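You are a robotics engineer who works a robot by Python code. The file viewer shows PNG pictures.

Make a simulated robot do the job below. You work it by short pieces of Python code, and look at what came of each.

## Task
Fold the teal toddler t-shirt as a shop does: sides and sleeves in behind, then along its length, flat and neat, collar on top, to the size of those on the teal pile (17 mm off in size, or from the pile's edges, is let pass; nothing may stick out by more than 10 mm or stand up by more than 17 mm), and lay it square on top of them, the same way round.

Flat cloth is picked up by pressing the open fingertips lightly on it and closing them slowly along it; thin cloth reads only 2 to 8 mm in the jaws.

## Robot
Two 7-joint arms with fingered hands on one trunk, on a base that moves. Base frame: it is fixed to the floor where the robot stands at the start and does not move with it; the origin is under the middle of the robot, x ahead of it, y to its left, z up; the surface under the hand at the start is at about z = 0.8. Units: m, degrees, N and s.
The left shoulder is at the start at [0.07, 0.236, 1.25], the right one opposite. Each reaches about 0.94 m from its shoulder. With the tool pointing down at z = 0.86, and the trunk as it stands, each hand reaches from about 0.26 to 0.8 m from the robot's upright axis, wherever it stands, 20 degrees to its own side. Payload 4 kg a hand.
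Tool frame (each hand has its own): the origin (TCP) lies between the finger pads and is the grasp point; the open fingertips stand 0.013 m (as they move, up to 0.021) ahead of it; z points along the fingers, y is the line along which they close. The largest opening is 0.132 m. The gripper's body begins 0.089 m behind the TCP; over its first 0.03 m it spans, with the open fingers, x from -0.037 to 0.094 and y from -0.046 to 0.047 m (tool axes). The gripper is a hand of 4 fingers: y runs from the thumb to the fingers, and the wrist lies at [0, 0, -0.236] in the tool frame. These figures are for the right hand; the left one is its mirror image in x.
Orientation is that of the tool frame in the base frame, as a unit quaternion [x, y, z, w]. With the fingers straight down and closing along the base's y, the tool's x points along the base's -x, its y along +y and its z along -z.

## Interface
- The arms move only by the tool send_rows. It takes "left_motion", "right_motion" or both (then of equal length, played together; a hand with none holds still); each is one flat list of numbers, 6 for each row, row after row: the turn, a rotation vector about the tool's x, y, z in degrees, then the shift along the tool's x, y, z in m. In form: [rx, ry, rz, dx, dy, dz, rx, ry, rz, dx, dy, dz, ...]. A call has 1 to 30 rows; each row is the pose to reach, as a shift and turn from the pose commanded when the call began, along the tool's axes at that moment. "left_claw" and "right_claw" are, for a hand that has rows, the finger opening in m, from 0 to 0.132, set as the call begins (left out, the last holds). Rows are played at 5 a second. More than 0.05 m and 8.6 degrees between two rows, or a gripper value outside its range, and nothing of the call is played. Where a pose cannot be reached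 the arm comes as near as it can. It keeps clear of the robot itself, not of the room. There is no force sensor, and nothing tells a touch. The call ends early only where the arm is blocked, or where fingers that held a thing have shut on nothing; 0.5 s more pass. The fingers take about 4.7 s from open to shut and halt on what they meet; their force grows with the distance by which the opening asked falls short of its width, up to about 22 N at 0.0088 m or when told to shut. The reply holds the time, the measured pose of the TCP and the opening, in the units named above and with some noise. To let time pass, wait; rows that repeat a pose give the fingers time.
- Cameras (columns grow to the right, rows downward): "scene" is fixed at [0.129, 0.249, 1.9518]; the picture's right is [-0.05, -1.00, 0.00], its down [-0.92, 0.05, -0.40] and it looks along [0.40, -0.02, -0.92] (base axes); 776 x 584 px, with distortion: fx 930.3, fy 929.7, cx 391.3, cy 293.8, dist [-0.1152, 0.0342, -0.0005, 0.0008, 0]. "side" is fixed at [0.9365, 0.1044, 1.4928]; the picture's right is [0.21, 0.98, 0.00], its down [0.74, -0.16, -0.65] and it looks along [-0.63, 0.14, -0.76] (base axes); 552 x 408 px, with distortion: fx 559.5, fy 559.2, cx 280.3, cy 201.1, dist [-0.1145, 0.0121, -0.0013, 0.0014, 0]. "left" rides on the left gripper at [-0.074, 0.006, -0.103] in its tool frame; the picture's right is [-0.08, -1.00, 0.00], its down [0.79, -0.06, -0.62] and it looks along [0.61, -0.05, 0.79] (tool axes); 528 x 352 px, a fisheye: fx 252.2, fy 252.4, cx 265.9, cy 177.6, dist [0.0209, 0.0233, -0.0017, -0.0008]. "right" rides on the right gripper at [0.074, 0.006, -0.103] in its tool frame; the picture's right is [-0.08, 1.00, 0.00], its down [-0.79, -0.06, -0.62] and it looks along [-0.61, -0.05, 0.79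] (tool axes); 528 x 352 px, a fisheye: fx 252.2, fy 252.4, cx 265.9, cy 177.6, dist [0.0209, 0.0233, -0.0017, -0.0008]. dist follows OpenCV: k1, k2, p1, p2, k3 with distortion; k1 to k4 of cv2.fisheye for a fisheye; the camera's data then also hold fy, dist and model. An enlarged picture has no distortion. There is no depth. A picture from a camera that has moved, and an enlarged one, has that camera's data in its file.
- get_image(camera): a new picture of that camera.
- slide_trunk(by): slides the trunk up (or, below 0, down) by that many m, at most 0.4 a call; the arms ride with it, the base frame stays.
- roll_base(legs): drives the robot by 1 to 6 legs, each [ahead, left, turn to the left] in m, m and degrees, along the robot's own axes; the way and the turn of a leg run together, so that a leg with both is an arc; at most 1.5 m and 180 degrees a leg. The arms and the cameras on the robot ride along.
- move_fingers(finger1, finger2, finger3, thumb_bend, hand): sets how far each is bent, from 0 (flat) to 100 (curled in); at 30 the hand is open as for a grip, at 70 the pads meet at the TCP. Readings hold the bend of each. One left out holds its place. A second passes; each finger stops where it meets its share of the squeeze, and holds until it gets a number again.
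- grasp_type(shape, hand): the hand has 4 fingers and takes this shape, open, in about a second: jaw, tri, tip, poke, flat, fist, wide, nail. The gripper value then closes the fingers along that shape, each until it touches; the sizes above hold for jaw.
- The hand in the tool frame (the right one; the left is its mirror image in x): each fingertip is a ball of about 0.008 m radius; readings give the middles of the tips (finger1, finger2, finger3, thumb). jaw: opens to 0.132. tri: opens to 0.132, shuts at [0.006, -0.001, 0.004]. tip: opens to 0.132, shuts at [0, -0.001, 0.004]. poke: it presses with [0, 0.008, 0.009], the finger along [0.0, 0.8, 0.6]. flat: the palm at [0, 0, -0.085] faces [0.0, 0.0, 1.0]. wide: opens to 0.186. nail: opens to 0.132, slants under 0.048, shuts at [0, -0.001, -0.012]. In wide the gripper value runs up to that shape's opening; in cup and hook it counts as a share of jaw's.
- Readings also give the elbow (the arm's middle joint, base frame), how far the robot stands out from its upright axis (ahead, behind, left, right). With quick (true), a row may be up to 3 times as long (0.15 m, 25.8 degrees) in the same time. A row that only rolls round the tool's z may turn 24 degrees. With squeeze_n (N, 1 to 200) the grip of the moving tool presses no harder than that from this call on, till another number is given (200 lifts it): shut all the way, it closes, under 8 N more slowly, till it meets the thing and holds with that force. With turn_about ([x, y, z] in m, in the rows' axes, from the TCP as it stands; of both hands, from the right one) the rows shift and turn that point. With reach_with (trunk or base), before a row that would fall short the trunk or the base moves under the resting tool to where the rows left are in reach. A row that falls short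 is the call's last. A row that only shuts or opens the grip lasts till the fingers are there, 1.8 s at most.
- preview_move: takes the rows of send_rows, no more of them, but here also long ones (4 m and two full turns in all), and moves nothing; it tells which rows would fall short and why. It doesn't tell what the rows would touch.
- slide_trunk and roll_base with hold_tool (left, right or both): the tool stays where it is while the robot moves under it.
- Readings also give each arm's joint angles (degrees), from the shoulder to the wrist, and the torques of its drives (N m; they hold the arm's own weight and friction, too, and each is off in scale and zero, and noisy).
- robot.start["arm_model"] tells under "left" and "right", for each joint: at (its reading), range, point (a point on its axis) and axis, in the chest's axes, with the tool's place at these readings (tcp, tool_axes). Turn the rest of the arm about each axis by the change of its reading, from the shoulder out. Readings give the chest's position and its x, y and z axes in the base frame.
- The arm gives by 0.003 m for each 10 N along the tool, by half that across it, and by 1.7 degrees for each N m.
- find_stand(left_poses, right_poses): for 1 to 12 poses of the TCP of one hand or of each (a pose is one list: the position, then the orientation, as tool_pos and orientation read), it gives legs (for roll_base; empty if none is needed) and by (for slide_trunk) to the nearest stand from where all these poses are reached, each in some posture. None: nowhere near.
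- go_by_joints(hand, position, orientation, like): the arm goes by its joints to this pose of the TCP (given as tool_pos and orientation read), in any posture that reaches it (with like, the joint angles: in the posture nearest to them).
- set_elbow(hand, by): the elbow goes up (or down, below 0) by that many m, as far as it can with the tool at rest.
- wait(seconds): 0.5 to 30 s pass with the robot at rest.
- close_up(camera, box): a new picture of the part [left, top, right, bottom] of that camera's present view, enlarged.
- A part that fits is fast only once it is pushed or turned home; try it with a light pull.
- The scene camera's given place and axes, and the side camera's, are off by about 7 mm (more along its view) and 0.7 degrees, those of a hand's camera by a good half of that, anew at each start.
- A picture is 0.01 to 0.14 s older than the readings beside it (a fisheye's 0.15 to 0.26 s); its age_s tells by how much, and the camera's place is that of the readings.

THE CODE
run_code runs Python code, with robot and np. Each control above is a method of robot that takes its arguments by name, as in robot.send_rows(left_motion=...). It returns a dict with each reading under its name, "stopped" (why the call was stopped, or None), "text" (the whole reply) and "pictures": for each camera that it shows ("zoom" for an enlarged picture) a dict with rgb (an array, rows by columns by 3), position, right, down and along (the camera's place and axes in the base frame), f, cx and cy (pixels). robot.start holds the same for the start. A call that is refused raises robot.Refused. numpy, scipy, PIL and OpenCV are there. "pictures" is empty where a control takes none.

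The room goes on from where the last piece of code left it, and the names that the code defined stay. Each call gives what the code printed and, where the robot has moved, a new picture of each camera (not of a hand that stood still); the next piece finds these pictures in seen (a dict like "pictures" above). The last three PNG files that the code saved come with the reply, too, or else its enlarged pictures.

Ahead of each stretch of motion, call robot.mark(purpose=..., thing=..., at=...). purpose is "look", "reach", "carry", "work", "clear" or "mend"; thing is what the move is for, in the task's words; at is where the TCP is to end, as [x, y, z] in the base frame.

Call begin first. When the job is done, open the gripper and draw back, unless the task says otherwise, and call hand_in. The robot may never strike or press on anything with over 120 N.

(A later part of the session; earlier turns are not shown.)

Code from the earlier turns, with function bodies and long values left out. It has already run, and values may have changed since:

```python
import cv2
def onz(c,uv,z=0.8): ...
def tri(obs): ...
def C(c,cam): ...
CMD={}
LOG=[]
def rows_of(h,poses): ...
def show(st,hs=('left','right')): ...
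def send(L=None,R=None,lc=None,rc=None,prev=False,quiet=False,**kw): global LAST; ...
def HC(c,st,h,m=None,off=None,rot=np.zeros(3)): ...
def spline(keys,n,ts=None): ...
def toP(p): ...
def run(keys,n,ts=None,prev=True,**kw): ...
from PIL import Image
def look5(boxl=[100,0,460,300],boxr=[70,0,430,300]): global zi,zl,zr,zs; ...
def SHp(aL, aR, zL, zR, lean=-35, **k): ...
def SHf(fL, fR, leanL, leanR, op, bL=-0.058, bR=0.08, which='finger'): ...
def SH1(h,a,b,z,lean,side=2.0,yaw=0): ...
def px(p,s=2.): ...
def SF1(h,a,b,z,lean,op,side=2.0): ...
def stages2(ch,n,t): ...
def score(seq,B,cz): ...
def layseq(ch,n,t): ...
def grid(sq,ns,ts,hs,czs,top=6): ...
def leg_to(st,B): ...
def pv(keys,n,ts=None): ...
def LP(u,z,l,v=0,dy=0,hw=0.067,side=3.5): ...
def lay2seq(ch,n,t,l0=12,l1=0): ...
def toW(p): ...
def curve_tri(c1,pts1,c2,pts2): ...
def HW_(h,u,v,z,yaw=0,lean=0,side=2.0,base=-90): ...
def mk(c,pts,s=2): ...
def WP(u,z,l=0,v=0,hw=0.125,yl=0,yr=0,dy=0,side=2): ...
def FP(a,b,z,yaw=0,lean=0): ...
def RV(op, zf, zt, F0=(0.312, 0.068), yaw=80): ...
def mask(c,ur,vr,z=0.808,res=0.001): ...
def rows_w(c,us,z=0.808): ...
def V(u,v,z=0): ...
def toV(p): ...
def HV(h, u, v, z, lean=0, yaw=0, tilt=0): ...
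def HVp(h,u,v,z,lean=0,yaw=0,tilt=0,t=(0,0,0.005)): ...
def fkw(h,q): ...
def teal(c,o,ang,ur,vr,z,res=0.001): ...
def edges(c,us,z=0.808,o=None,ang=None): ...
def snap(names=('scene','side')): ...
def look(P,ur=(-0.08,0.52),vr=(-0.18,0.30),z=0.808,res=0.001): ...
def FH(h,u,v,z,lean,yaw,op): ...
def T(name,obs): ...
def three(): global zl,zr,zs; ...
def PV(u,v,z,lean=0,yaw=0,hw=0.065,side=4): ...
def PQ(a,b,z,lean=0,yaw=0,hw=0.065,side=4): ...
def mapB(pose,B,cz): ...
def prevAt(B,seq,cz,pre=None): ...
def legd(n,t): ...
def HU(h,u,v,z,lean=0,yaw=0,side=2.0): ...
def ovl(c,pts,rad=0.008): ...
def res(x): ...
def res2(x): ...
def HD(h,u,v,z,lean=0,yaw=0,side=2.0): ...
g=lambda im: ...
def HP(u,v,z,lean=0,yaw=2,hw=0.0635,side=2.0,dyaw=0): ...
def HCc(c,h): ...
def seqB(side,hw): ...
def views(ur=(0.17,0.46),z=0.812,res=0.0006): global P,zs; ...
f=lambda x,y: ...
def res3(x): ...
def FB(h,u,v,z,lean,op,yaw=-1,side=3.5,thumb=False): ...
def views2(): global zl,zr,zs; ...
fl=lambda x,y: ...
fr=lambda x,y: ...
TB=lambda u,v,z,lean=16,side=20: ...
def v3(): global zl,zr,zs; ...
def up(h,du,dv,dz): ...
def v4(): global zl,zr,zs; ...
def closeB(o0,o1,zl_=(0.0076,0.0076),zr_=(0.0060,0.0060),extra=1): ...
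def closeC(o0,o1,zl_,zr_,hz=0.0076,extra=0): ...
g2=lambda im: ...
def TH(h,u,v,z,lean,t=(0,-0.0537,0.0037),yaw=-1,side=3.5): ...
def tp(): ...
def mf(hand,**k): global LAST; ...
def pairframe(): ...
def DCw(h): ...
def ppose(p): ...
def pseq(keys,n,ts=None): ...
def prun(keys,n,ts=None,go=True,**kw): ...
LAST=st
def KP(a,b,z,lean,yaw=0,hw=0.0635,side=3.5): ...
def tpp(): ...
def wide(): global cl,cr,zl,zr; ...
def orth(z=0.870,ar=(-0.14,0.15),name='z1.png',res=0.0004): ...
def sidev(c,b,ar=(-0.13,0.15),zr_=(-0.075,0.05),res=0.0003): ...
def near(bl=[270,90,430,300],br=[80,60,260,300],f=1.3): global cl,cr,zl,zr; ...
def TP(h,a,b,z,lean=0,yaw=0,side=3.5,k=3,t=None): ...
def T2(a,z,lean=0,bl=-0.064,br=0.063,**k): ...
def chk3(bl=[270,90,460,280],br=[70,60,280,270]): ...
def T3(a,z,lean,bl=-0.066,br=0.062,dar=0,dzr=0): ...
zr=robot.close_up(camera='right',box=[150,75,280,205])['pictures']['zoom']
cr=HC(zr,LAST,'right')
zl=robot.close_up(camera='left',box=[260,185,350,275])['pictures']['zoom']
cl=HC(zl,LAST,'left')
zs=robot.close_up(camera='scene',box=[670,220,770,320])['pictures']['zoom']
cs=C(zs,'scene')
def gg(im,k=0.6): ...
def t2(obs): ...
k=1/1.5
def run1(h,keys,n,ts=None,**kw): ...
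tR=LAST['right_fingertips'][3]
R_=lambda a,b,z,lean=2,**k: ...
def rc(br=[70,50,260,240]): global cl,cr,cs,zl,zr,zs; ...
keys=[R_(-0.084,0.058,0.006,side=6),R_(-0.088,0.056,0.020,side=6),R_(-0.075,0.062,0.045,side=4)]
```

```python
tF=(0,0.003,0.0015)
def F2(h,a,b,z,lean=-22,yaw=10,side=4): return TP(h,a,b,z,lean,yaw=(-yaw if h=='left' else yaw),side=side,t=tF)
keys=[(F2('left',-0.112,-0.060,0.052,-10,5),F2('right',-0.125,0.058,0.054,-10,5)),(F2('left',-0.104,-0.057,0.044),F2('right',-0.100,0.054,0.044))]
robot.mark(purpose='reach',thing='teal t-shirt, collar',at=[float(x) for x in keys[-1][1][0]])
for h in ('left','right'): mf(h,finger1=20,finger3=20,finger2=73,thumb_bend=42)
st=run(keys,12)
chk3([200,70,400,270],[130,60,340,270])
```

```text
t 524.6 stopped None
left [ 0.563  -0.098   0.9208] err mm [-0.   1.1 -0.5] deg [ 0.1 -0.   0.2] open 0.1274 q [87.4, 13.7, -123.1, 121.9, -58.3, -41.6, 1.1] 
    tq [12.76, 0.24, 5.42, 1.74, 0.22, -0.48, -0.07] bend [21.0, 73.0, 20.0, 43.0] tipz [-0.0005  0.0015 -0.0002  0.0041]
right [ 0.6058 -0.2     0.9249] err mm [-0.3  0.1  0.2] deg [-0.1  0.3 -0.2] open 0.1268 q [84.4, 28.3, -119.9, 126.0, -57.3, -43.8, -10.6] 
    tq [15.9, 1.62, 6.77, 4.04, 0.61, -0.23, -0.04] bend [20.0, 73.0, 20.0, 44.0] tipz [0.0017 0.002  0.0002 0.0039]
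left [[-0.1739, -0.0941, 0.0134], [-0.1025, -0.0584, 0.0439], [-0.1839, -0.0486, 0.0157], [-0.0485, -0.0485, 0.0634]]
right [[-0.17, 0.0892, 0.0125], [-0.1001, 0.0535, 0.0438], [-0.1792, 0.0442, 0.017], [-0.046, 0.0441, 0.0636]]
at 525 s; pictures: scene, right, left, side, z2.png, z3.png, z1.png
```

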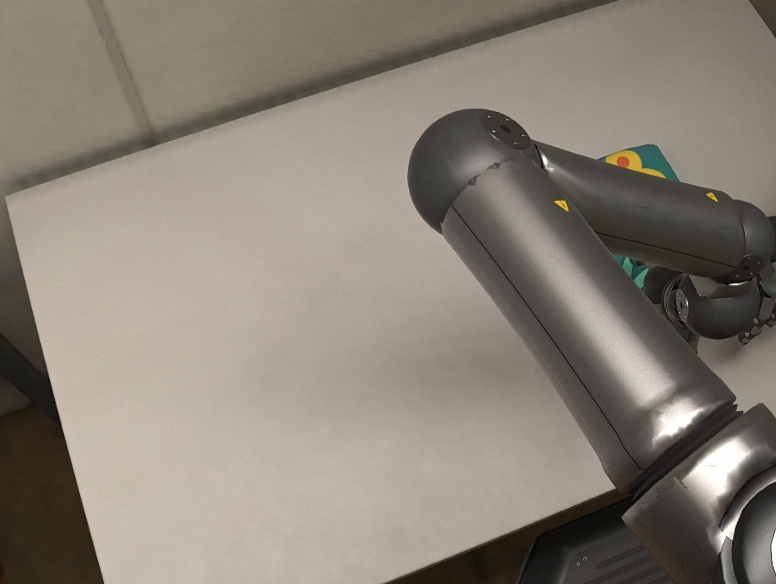

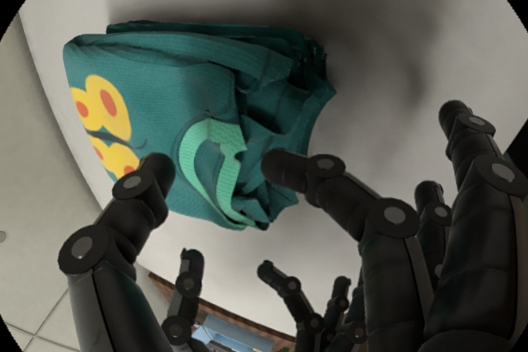

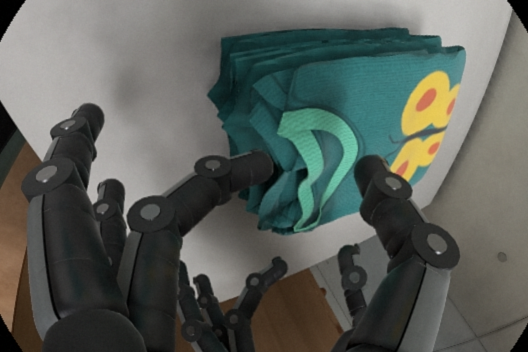

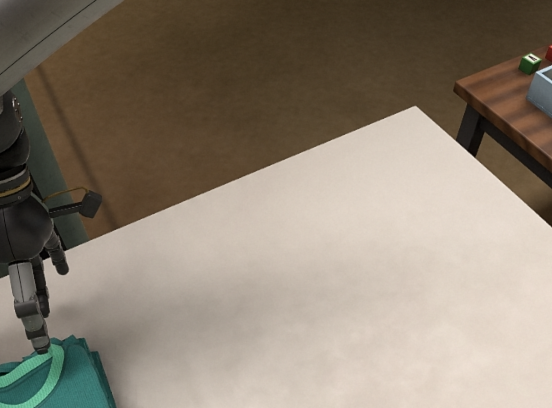

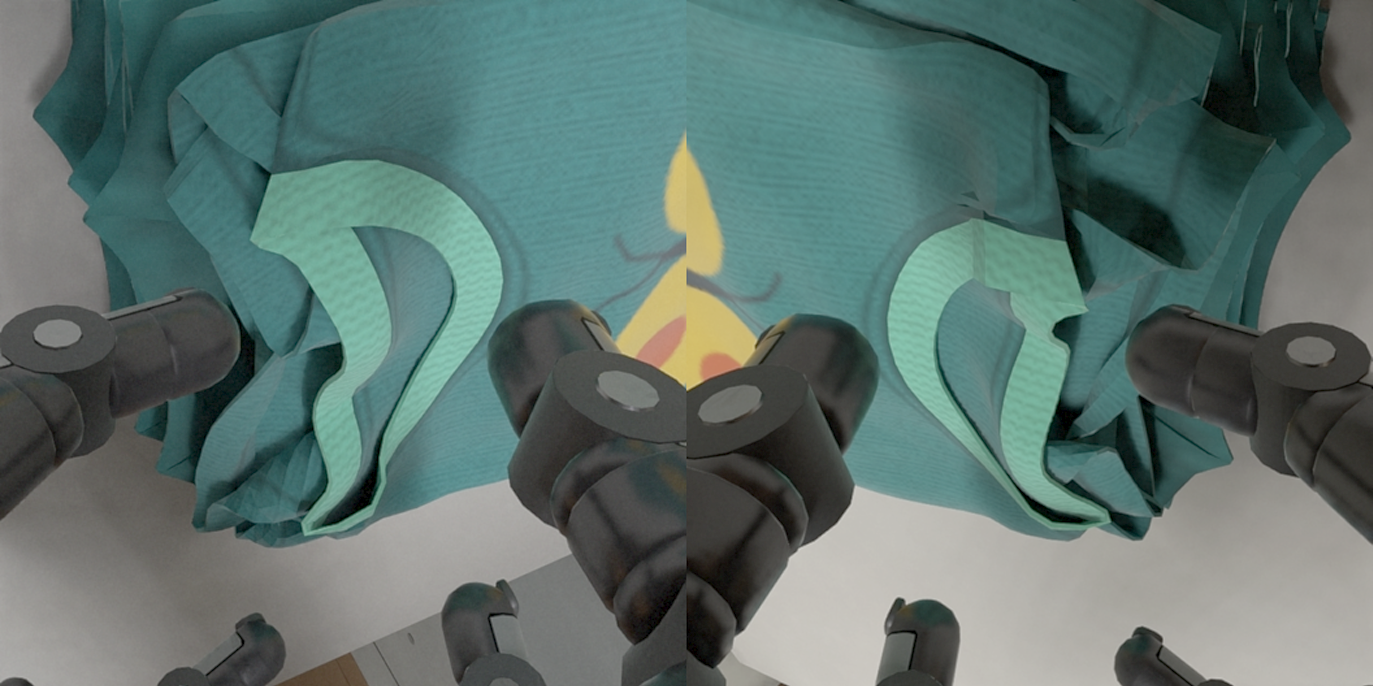

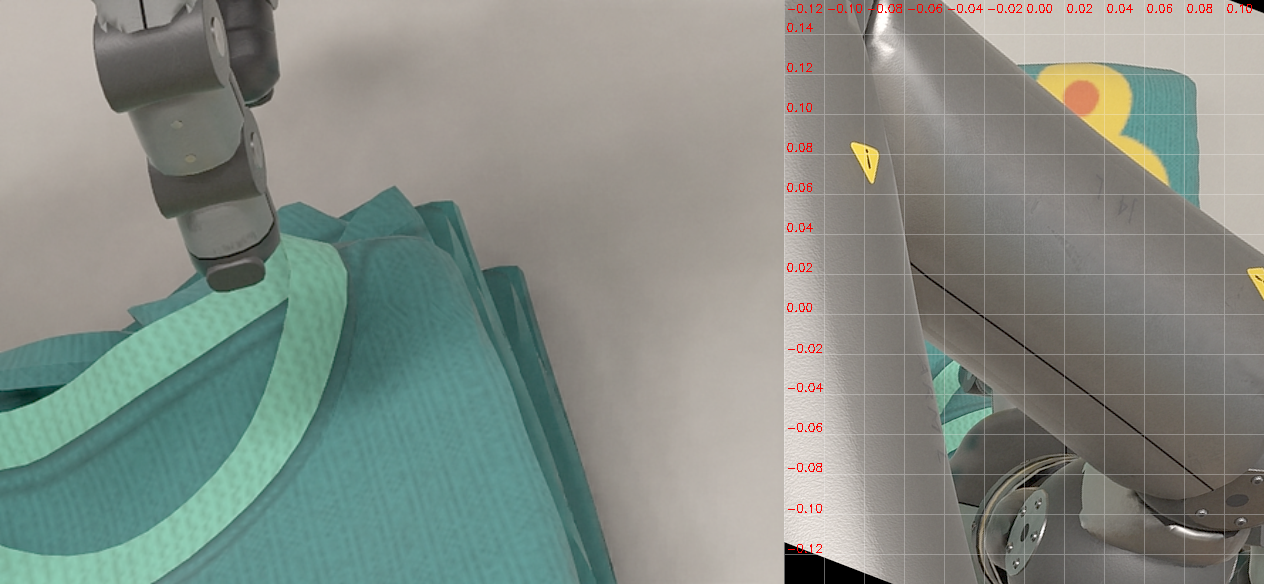

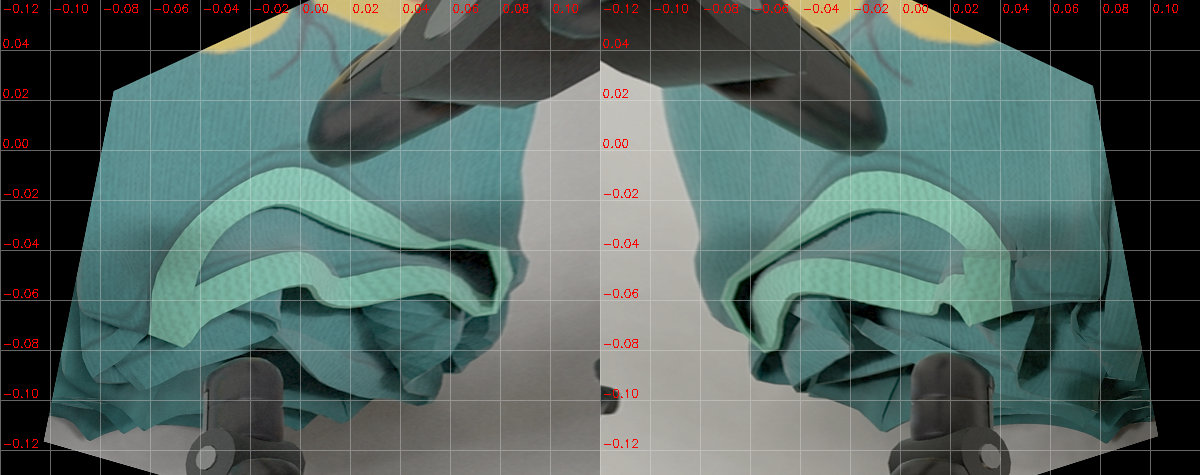

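```python
def fL(x,y): return (cl,(x/1.3,y/1.3))
def fR(x,y): return (cr,((x-686)/1.3,y/1.3))
print('L tip');t2([fL(252,241),fR(1108,521)])
print('R tip');t2([fR(1087,311),fL(304,527)])
print('front band mid');t2([fL(503,280),fR(890,300)])
zd=robot.close_up(camera='side',box=[0,300,150,408])['pictures']['zoom'];cd=C(zd,'side');s=zd['rgb'].shape[1]/784
print('L base');t2([fL(271,174),(cd,(333*s,244*s))])
print('L shoulder corner');t2([fL(312,30),(cd,(425*s,238*s))])
print('L hem corner');t2([fL(176,88),(cd,(396*s,187*s))])
print('L hem inner');t2([fL(164,188),(cd,(299*s,203*s))])
for z in (0.01,0.02,0.03):
    print(z,[np.round(toP(onz(cr,[fR(u,v)[1]],0.874+z)[0])[:2],4) for u,v in [(1064,240),(1048,85),(1078,215),(1185,270),(1275,140)]])
```

```text
L tip
[-0.0807 -0.0493  0.0156] [array([-3.3,  0.3]), array([-2.3, -0.1])]
R tip
[-0.0758  0.0418  0.0292] [array([-7. , -0.1]), array([-5.,  0.])]
front band mid
[-0.0013 -0.0016  0.0032] [array([-5.8, -0.9]), array([-5.6,  1. ])]
L base
[-0.0729 -0.0602  0.0107] [array([ 0.1, -0.3]), array([-0.2,  0.1])]
L shoulder corner
[-0.0634 -0.0826  0.0085] [array([-1.8, 13.5]), array([ 9.2, -0.6])]
L hem corner
[-0.0874 -0.0768 -0.0005] [array([-0.1,  0.9]), array([0.7, 0.1])]
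L hem inner
[-0.0933 -0.0558  0.0008] [array([-0.9,  5.2]), array([4.3, 0.7])]
0.01 [array([-0.0634,  0.0436]), array([-0.0598,  0.0774]), array([-0.0667,  0.0511]), array([-0.092 ,  0.0453]), array([-0.1047,  0.0779])]
0.02 [array([-0.0682,  0.0511]), array([-0.0649,  0.0821]), array([-0.0712,  0.0579]), array([-0.0945,  0.0526]), array([-0.1061,  0.0825])]
0.03 [array([-0.073 ,  0.0585]), array([-0.07  ,  0.0867]), array([-0.0757,  0.0647]), array([-0.097 ,  0.0599]), array([-0.1075,  0.0871])]
at 525 s; pictures: 1039_zoom.png
```

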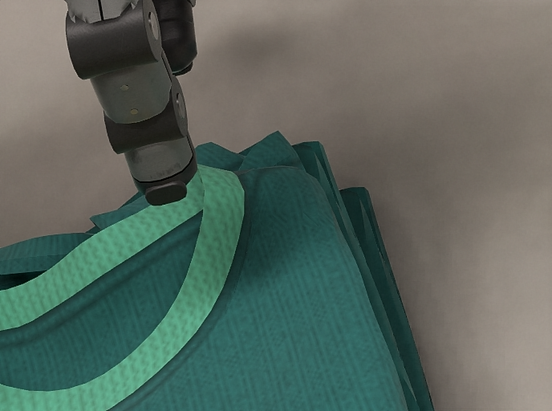

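```python
keys=[(F2('left',-0.098,-0.055,0.016),F2('right',-0.094,0.051,0.020)),(F2('left',-0.092,-0.054,0.0055),F2('right',-0.088,0.050,0.010)),(F2('left',-0.066,-0.053,0.005),F2('right',-0.061,0.049,0.009))]
robot.mark(purpose='reach',thing='teal t-shirt, collar',at=[float(x) for x in keys[-1][1][0]])
st=run(keys,14)
chk3([200,70,400,270],[130,60,340,270])
```

```text
t 527.8 stopped None
left [ 0.6002 -0.09    0.8821] err mm [-0.2  1.3 -0.2] deg [ 0.1 -0.   0.2] open 0.1274 q [84.5, 14.2, -125.6, 111.9, -48.7, -39.5, -11.2] 
    tq [13.92, -0.04, 5.6, 1.83, 0.37, -0.48, -0.05] bend [21.0, 73.0, 20.0, 43.0] tipz [-0.0005  0.0027 -0.0002  0.0041]
right [ 0.6408 -0.183   0.8901] err mm [-0.9  0.5  0.4] deg [-0.1  0.3 -0.2] open 0.1268 q [81.8, 27.8, -121.2, 116.1, -48.4, -41.0, -21.8] 
    tq [16.61, 0.67, 7.17, 3.51, 0.57, -0.28, 0.06] bend [20.0, 73.0, 20.0, 44.0] tipz [0.0017 0.002  0.0002 0.0039]
left [[-0.136, -0.0903, -0.0253], [-0.0654, -0.054, 0.0037], [-0.1461, -0.0448, -0.023], [-0.0106, -0.0447, 0.0247]]
right [[-0.1315, 0.0837, -0.0223], [-0.0616, 0.048, 0.009], [-0.1407, 0.0387, -0.0178], [-0.0074, 0.0386, 0.0288]]
at 528 s; pictures: scene, right, left, side, z2.png, z3.png, z1.png
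```

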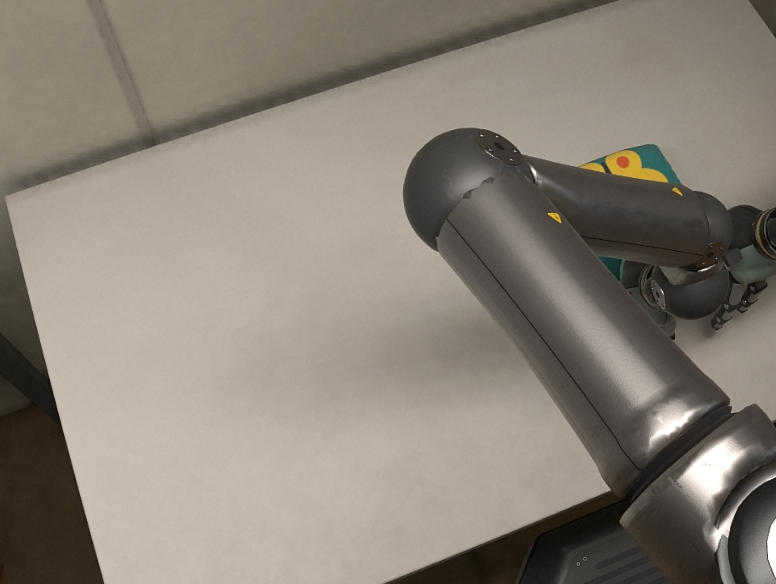

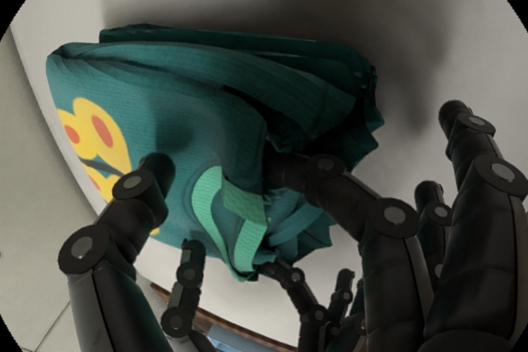

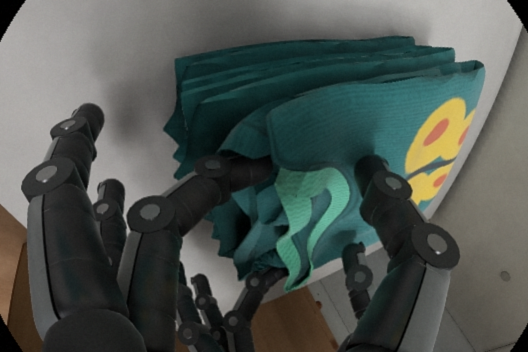

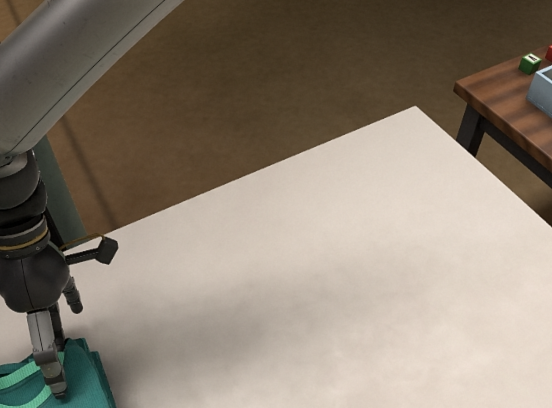

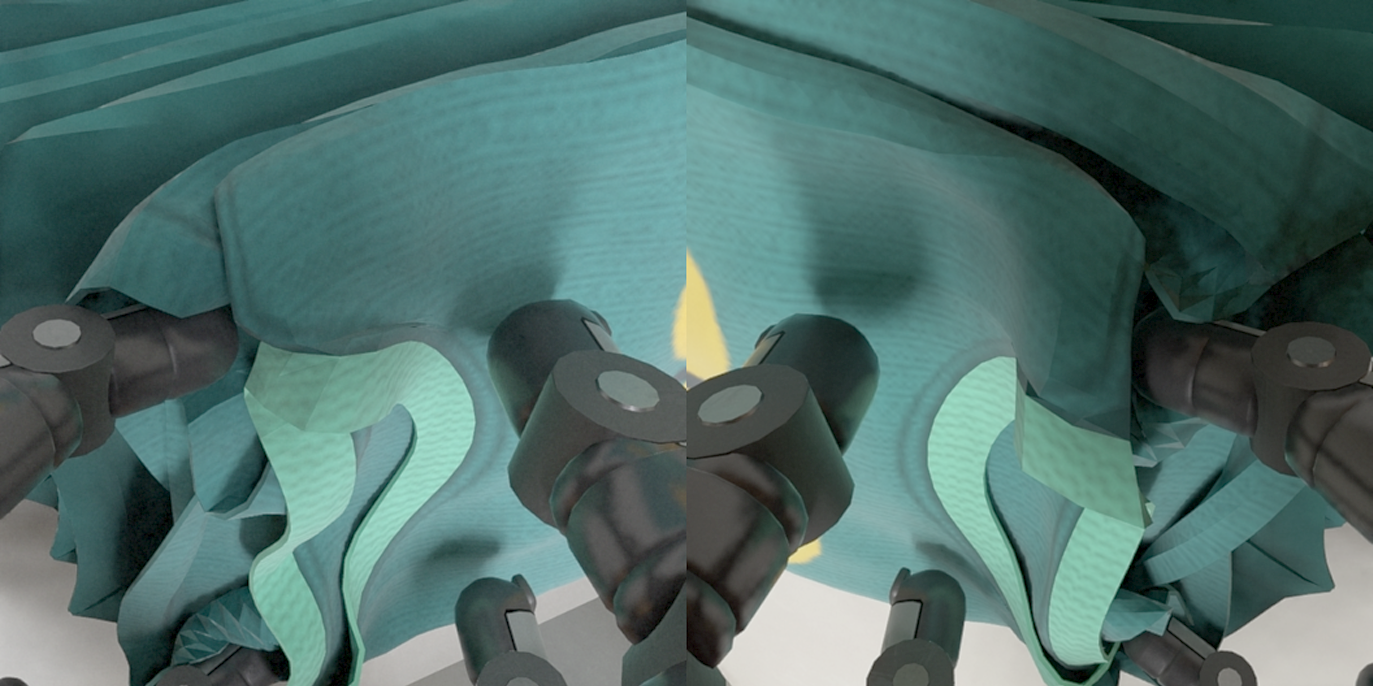

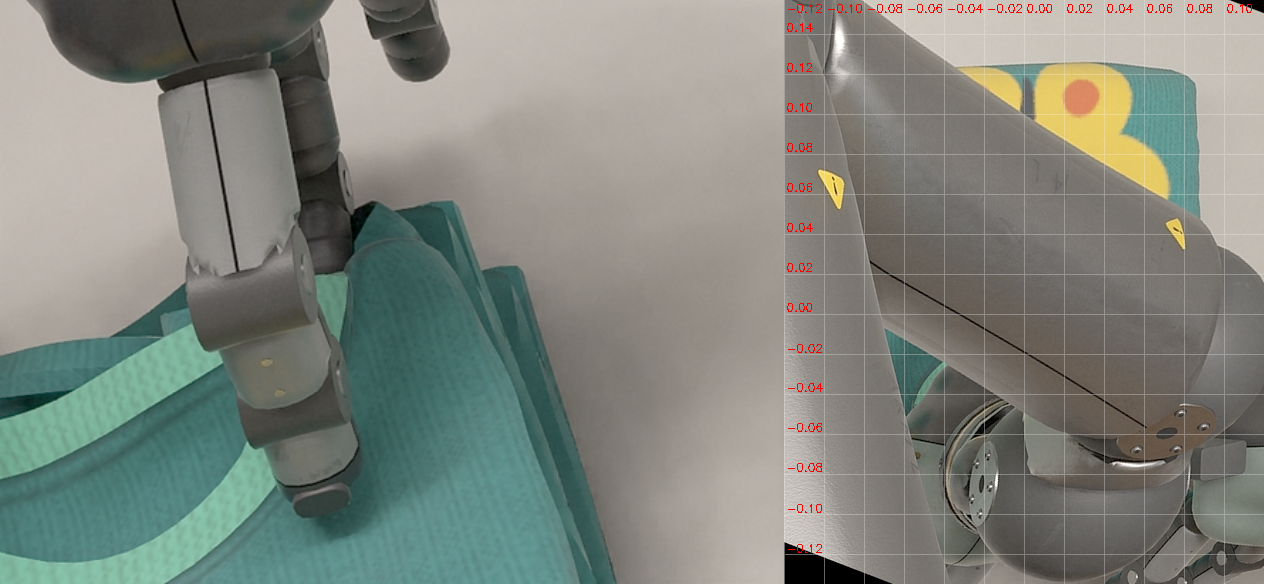

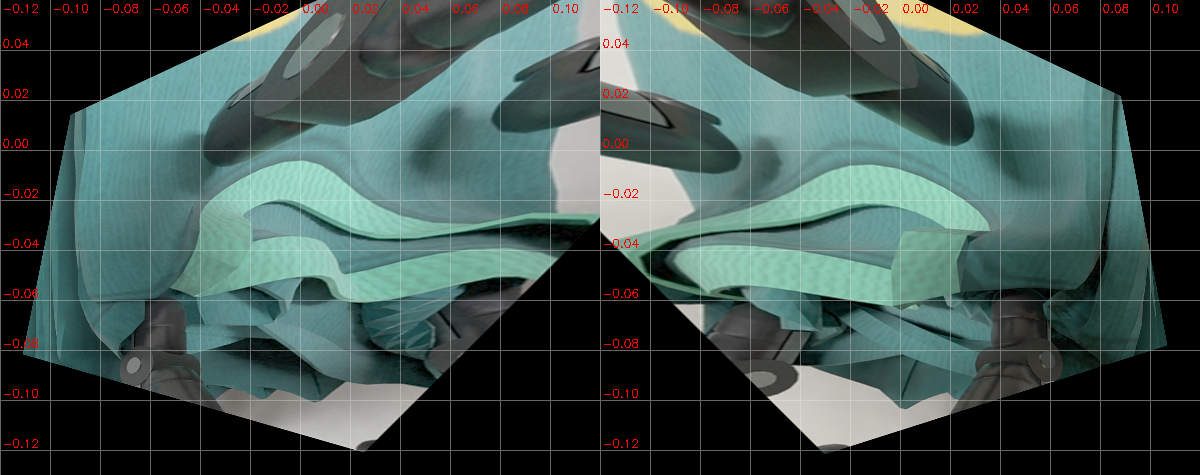

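```python
def tipsz():
    global a1,a2,b1,b2
    a1=robot.close_up(camera='left',box=[205,110,325,230])['pictures']['zoom']
    a2=robot.close_up(camera='right',box=[210,105,330,225])['pictures']['zoom']
    b1=robot.close_up(camera='left',box=[225,220,315,310])['pictures']['zoom']
    b2=robot.close_up(camera='right',box=[215,215,305,305])['pictures']['zoom']
    Image.fromarray(cv2.resize(np.hstack([gg(a1['rgb']),gg(a2['rgb'])]),None,fx=1.3,fy=1.3,interpolation=cv2.INTER_CUBIC)).save('z1.png')
    Image.fromarray(cv2.resize(np.hstack([gg(b1['rgb']),gg(b2['rgb'])]),None,fx=1.3,fy=1.3,interpolation=cv2.INTER_CUBIC)).save('z2.png')
tipsz()
```

```text
at 528 s; pictures: z1.png, z2.png
```

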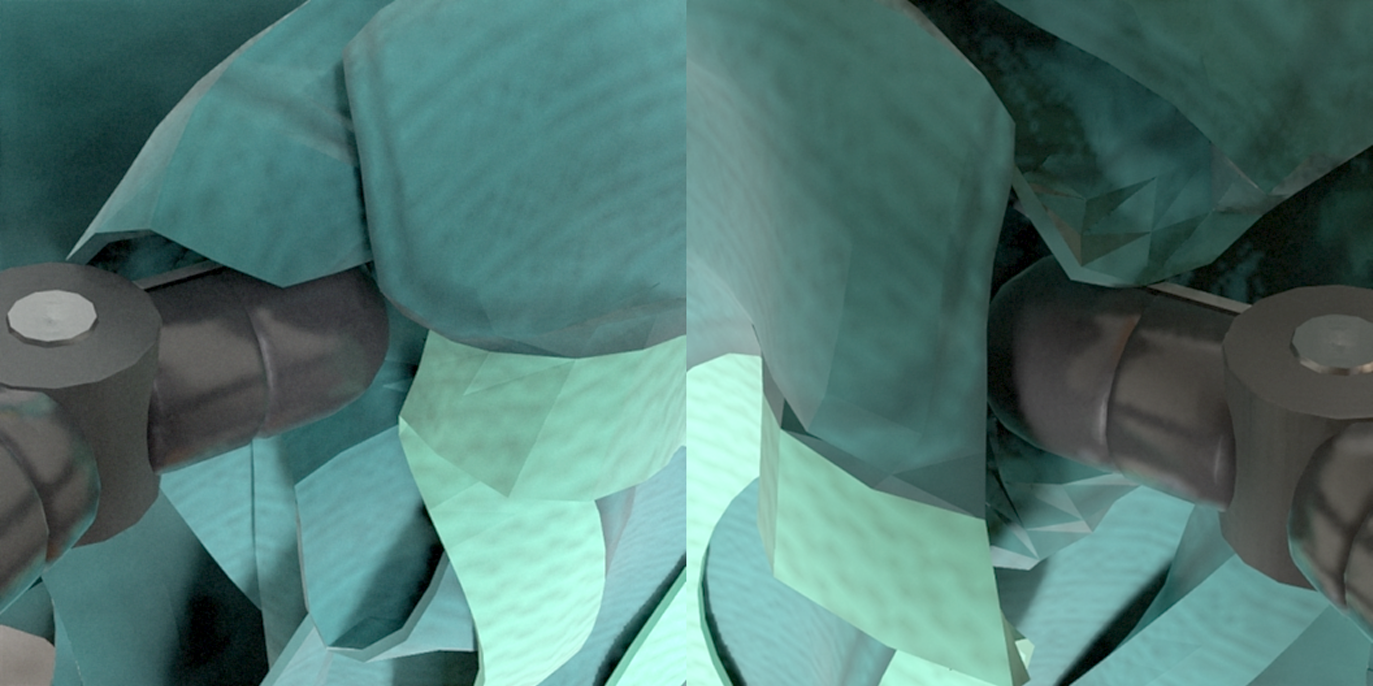

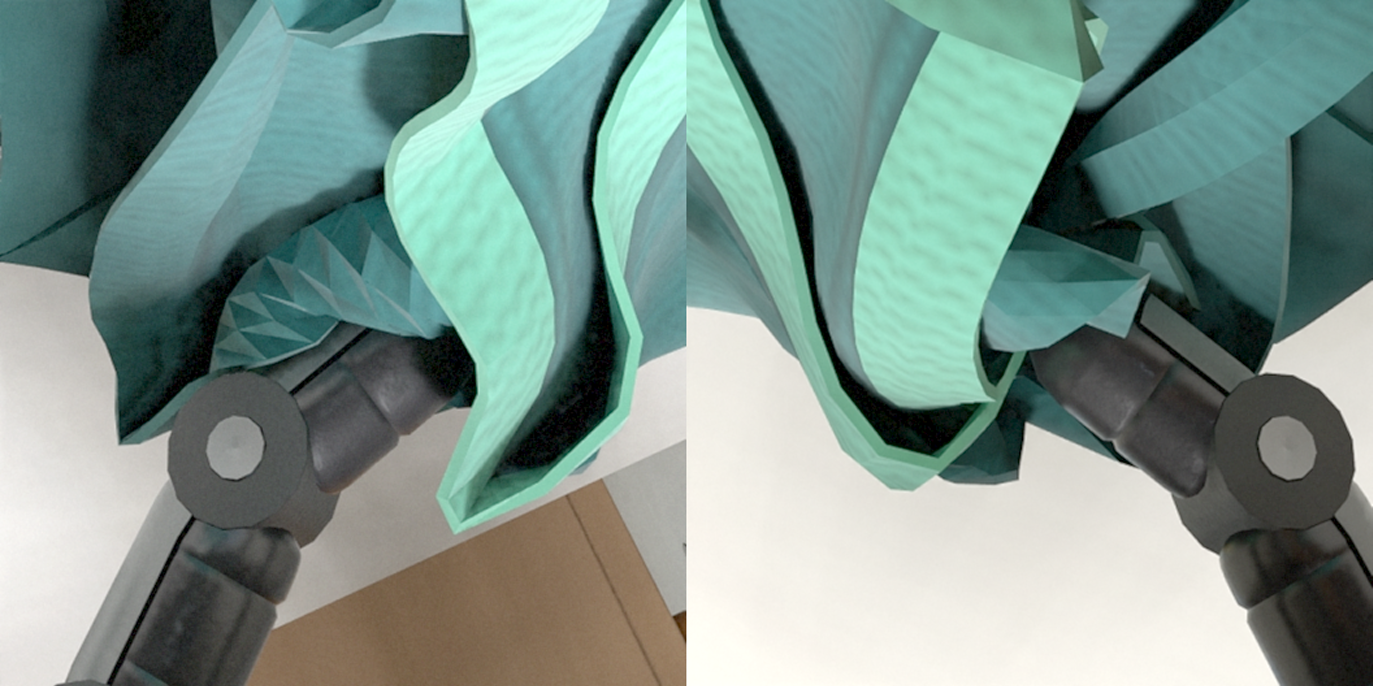

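```python
keys=[(F2('left',-0.070,-0.054,0.010),F2('right',-0.065,0.050,0.014)),(F2('left',-0.071,-0.055,0.020),F2('right',-0.065,0.051,0.024))]
st=run(keys,6)
tpp();tipsz()
```

```text
t 529.4 stopped None
left [ 0.5951 -0.0901  0.8974] err mm [0.  0.8 0.1] deg [ 0.1 -0.   0.2] open 0.1274 q [85.9, 14.8, -124.4, 114.6, -51.2, -39.4, -8.6] 
    tq [13.73, -0.3, 5.59, 1.53, 0.25, -0.39, -0.07] bend [21.0, 73.0, 20.0, 43.0] tipz [-0.0005  0.0027 -0.0002  0.0041]
right [ 0.6382 -0.1863  0.9057] err mm [-0.3  0.3  1. ] deg [-0.   0.2 -0.2] open 0.1268 q [83.3, 28.5, -120.3, 118.6, -51.0, -40.8, -19.3] 
    tq [16.11, 1.28, 7.19, 3.61, 0.54, -0.19, 0.02] bend [20.0, 73.0, 20.0, 44.0] tipz [0.0017 0.002  0.0002 0.0039]
left [[-0.1409, -0.0918, -0.01], [-0.0703, -0.0555, 0.019], [-0.1509, -0.0463, -0.0077], [-0.0155, -0.0462, 0.04]]
right [[-0.1349, 0.086, -0.0069], [-0.0651, 0.0504, 0.0245], [-0.1442, 0.041, -0.0023], [-0.0109, 0.0409, 0.0445]]
at 529 s; pictures: scene, right, left, side, z1.png, z2.png
```

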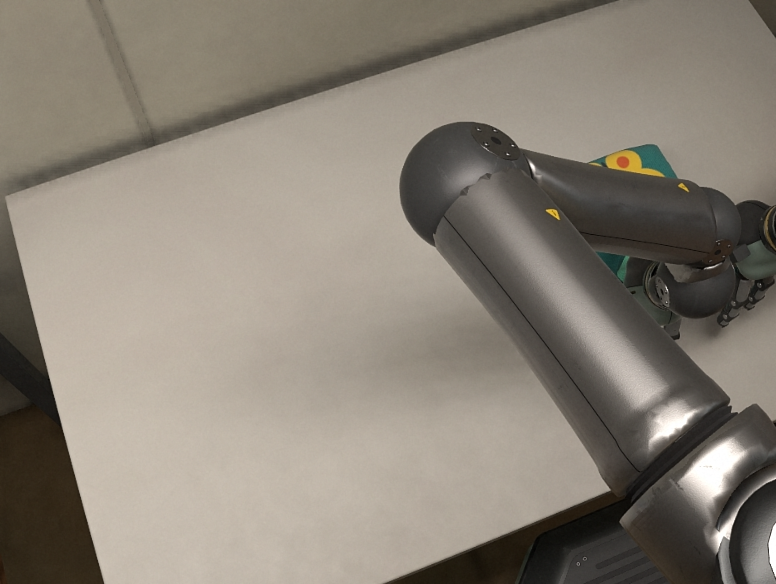

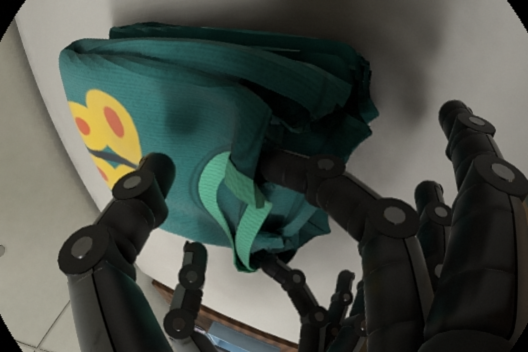

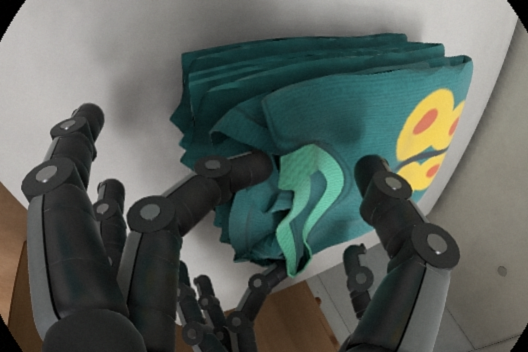

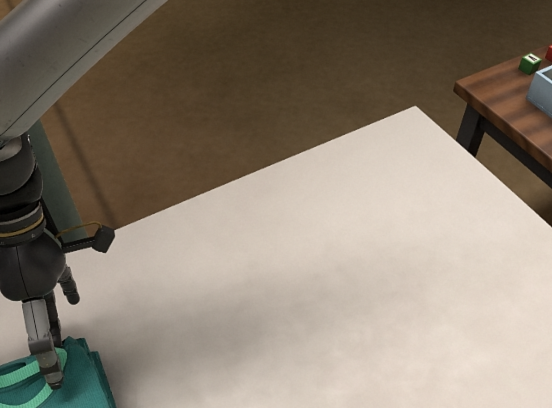

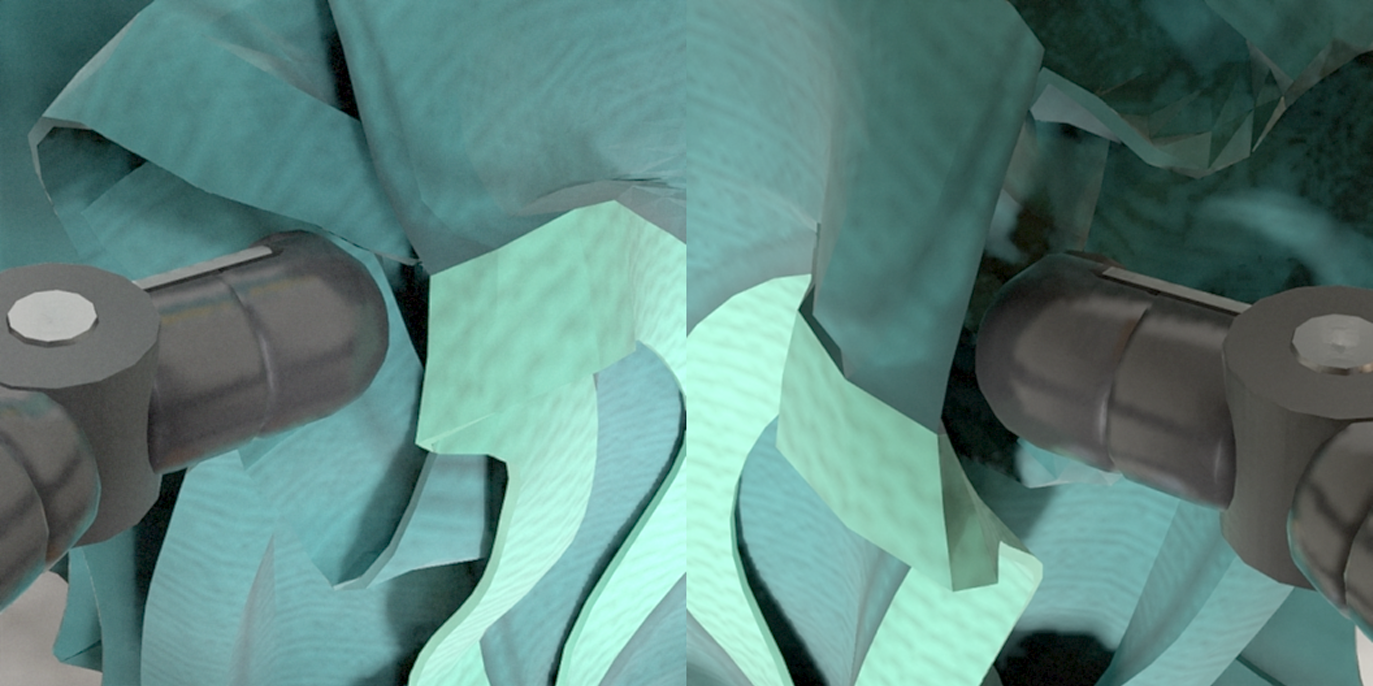

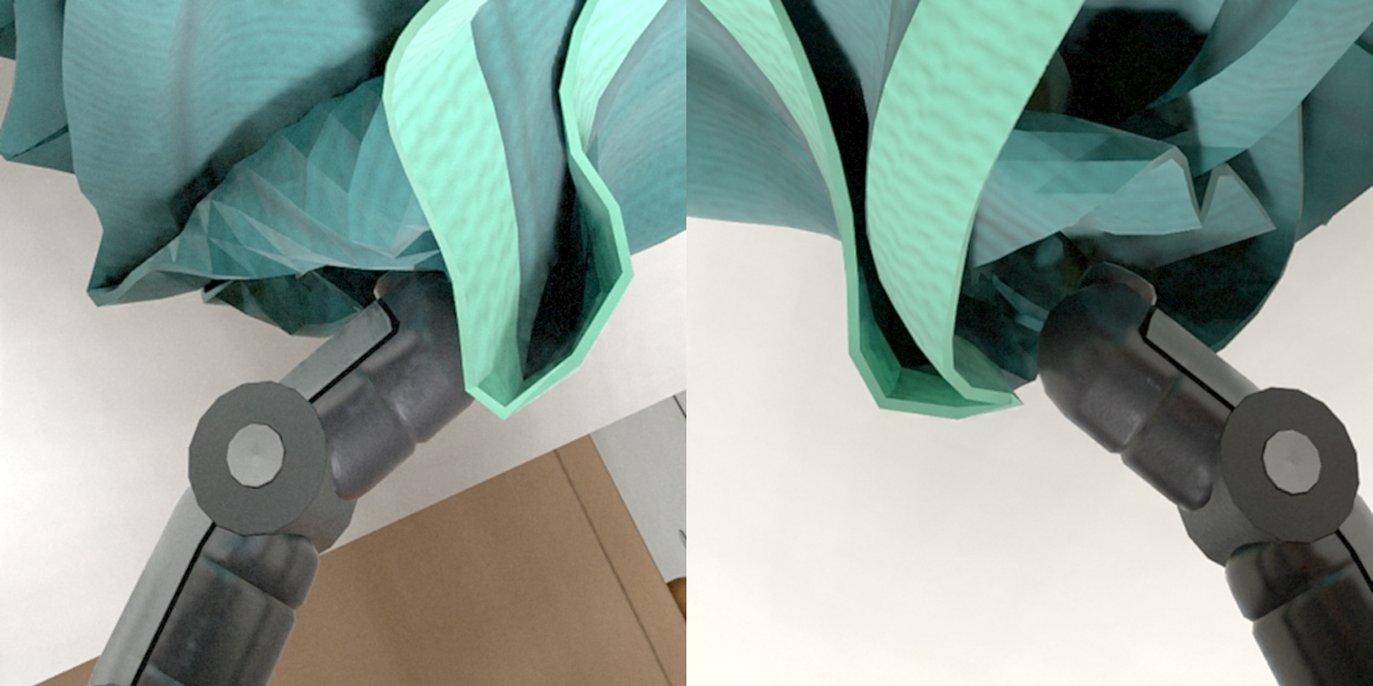

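```python
keys=[(F2('left',-0.0695,-0.055,0.0145),F2('right',-0.064,0.052,0.020))]
st=run(keys,3)
robot.mark(purpose='work',thing='teal t-shirt, pinch of the collar',at=[float(x) for x in keys[-1][1][0]])
mf('left',thumb_bend=74,finger2=74);mf('right',thumb_bend=74,finger2=74)
st=robot.wait(seconds=1.5);LAST=st;LOG.append(st);show(st)
tpp();tipsz()
```

```text
t 530.3 stopped None
left [ 0.596  -0.0895  0.8914] err mm [-0.5  1.  -0.4] deg [ 0.1 -0.   0.2] open 0.1274 q [85.2, 14.7, -124.9, 113.8, -50.4, -39.7, -9.6] 
    tq [13.33, 0.05, 5.54, 1.63, 0.53, -0.64, -0.09] bend [21.0, 73.0, 20.0, 43.0] tipz [-0.0005  0.0027 -0.0002  0.0041]
right [ 0.6395 -0.187   0.9008] err mm [-0.2  0.2  0.1] deg [-0.1  0.3 -0.2] open 0.1268 q [82.8, 28.7, -120.5, 118.0, -50.2, -40.9, -20.4] 
    tq [15.98, 1.66, 7.06, 3.58, 0.69, -0.34, -0.02] bend [20.0, 73.0, 20.0, 44.0] tipz [0.0017 0.002  0.0002 0.0039]
t 534.8 stopped None
left [ 0.596  -0.0896  0.8915] err mm [-0.5  0.9 -0.3] deg [ 0.1 -0.   0.2] open 0.0831 q [85.3, 14.7, -124.8, 113.8, -50.4, -39.7, -9.6] 
    tq [13.44, -0.56, 5.43, 1.83, 0.39, -0.35, -0.06] bend [21.0, 71.0, 20.0, 69.0] tipz [-0.0005  0.0013 -0.0002  0.0026]
right [ 0.6396 -0.1869  0.901 ] err mm [-0.1  0.3  0.3] deg [-0.1  0.1 -0.2] open 0.084 q [82.9, 28.7, -120.5, 118.0, -50.2, -40.9, -20.4] 
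    tq [16.12, 1.16, 7.04, 3.54, 0.61, -0.22, 0.01] bend [20.0, 72.0, 20.0, 69.0] tipz [0.0017 0.0017 0.0002 0.004 ]
left [[-0.1399, -0.092, -0.0159], [-0.0742, -0.0569, 0.0126], [-0.1499, -0.0465, -0.0136], [-0.0567, -0.0539, 0.0184]]
right [[-0.1337, 0.087, -0.0116], [-0.0666, 0.0515, 0.0191], [-0.143, 0.0421, -0.0072], [-0.0491, 0.0491, 0.0237]]
at 535 s; pictures: scene, right, left, side, z1.png, z2.png
```

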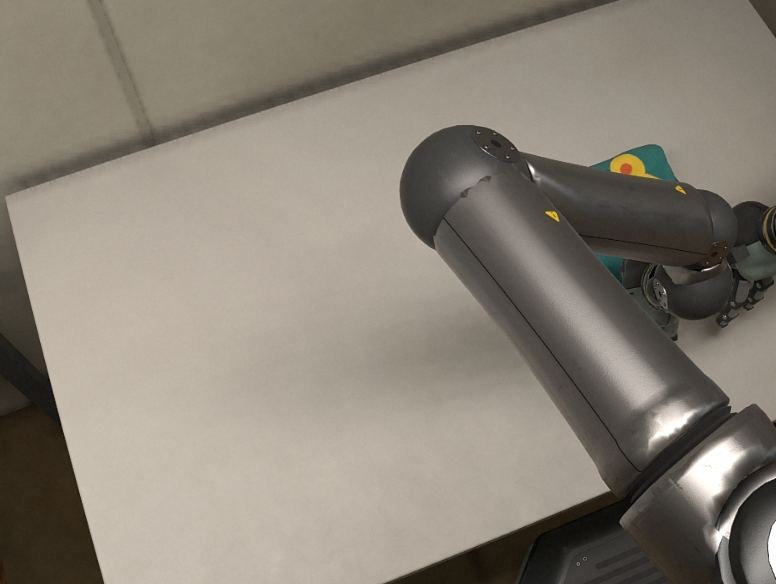

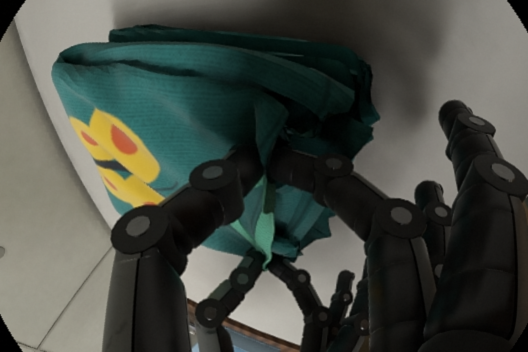

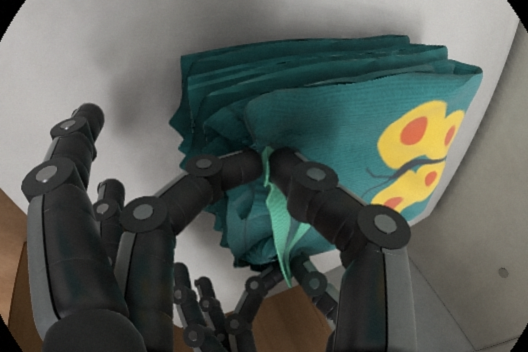

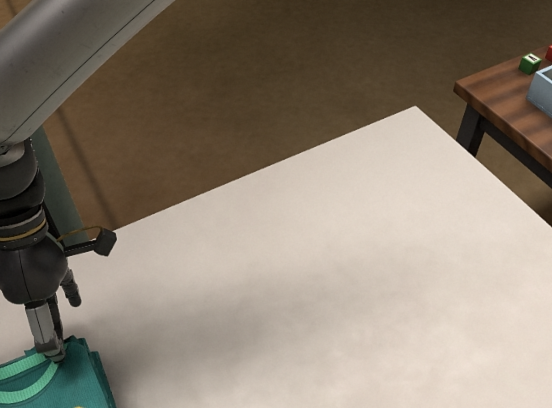

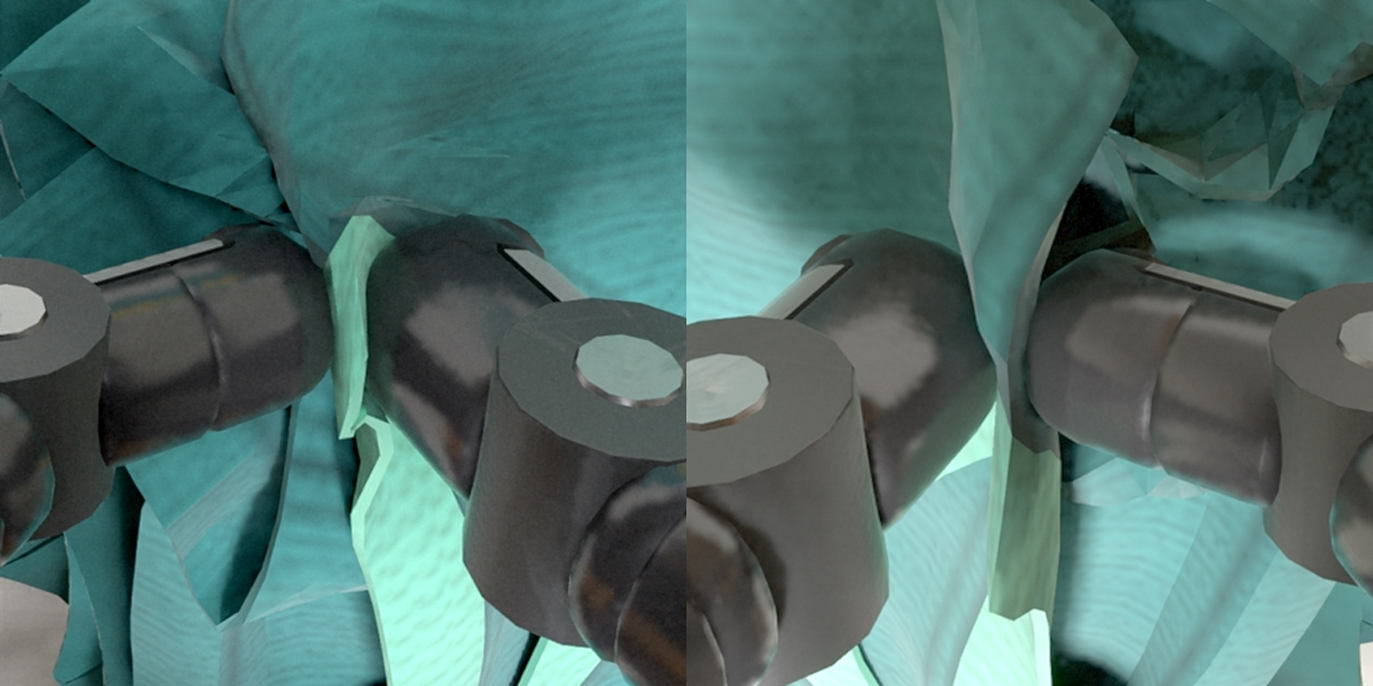

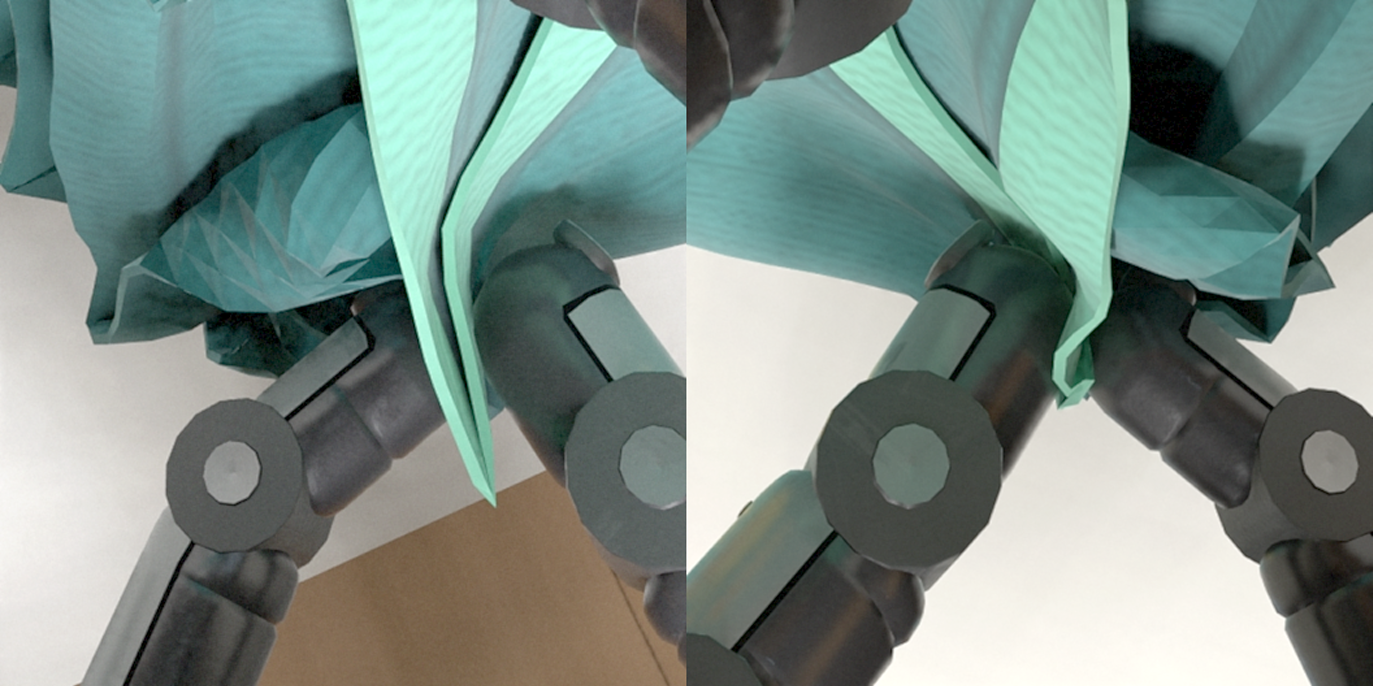

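```python
keys=[(F2('left',-0.074,-0.055,0.030),F2('right',-0.067,0.053,0.034)),(F2('left',-0.086,-0.0545,0.040),F2('right',-0.077,0.056,0.043))]
robot.mark(purpose='work',thing='teal t-shirt, drawing the collar half forward',at=[float(x) for x in keys[-1][1][0]])
st=run(keys,8)
chk3([170,20,490,300],[40,20,390,300])
```

```text
t 536.6 stopped None
left [ 0.581  -0.0955  0.9171] err mm [ 0.1  0.5 -0.2] deg [ 0.1 -0.   0.2] open 0.0831 q [87.4, 14.4, -122.8, 118.9, -56.1, -39.9, -2.9] 
    tq [13.52, -0.91, 5.55, 1.6, 0.14, -0.51, -0.05] bend [21.0, 71.0, 20.0, 69.0] tipz [-0.0005  0.0013 -0.0002  0.0026]
right [ 0.6283 -0.194   0.9237] err mm [-0.3  1.  -0. ] deg [-0.1  0.1 -0.2] open 0.0837 q [85.8, 29.0, -120.4, 122.9, -54.1, -40.9, -14.9] 
    tq [15.54, 0.64, 7.02, 3.47, 0.49, -0.29, 0.05] bend [20.0, 71.0, 20.0, 69.0] tipz [0.0017 0.0017 0.0002 0.004 ]
left [[-0.156, -0.0909, 0.0097], [-0.0903, -0.0558, 0.0382], [-0.166, -0.0455, 0.012], [-0.0727, -0.0529, 0.044]]
right [[-0.1466, 0.0903, 0.0111], [-0.0796, 0.0548, 0.0418], [-0.1559, 0.0454, 0.0155], [-0.062, 0.0524, 0.0464]]
at 537 s; pictures: scene, right, left, side, z2.png, z3.png, z1.png
```

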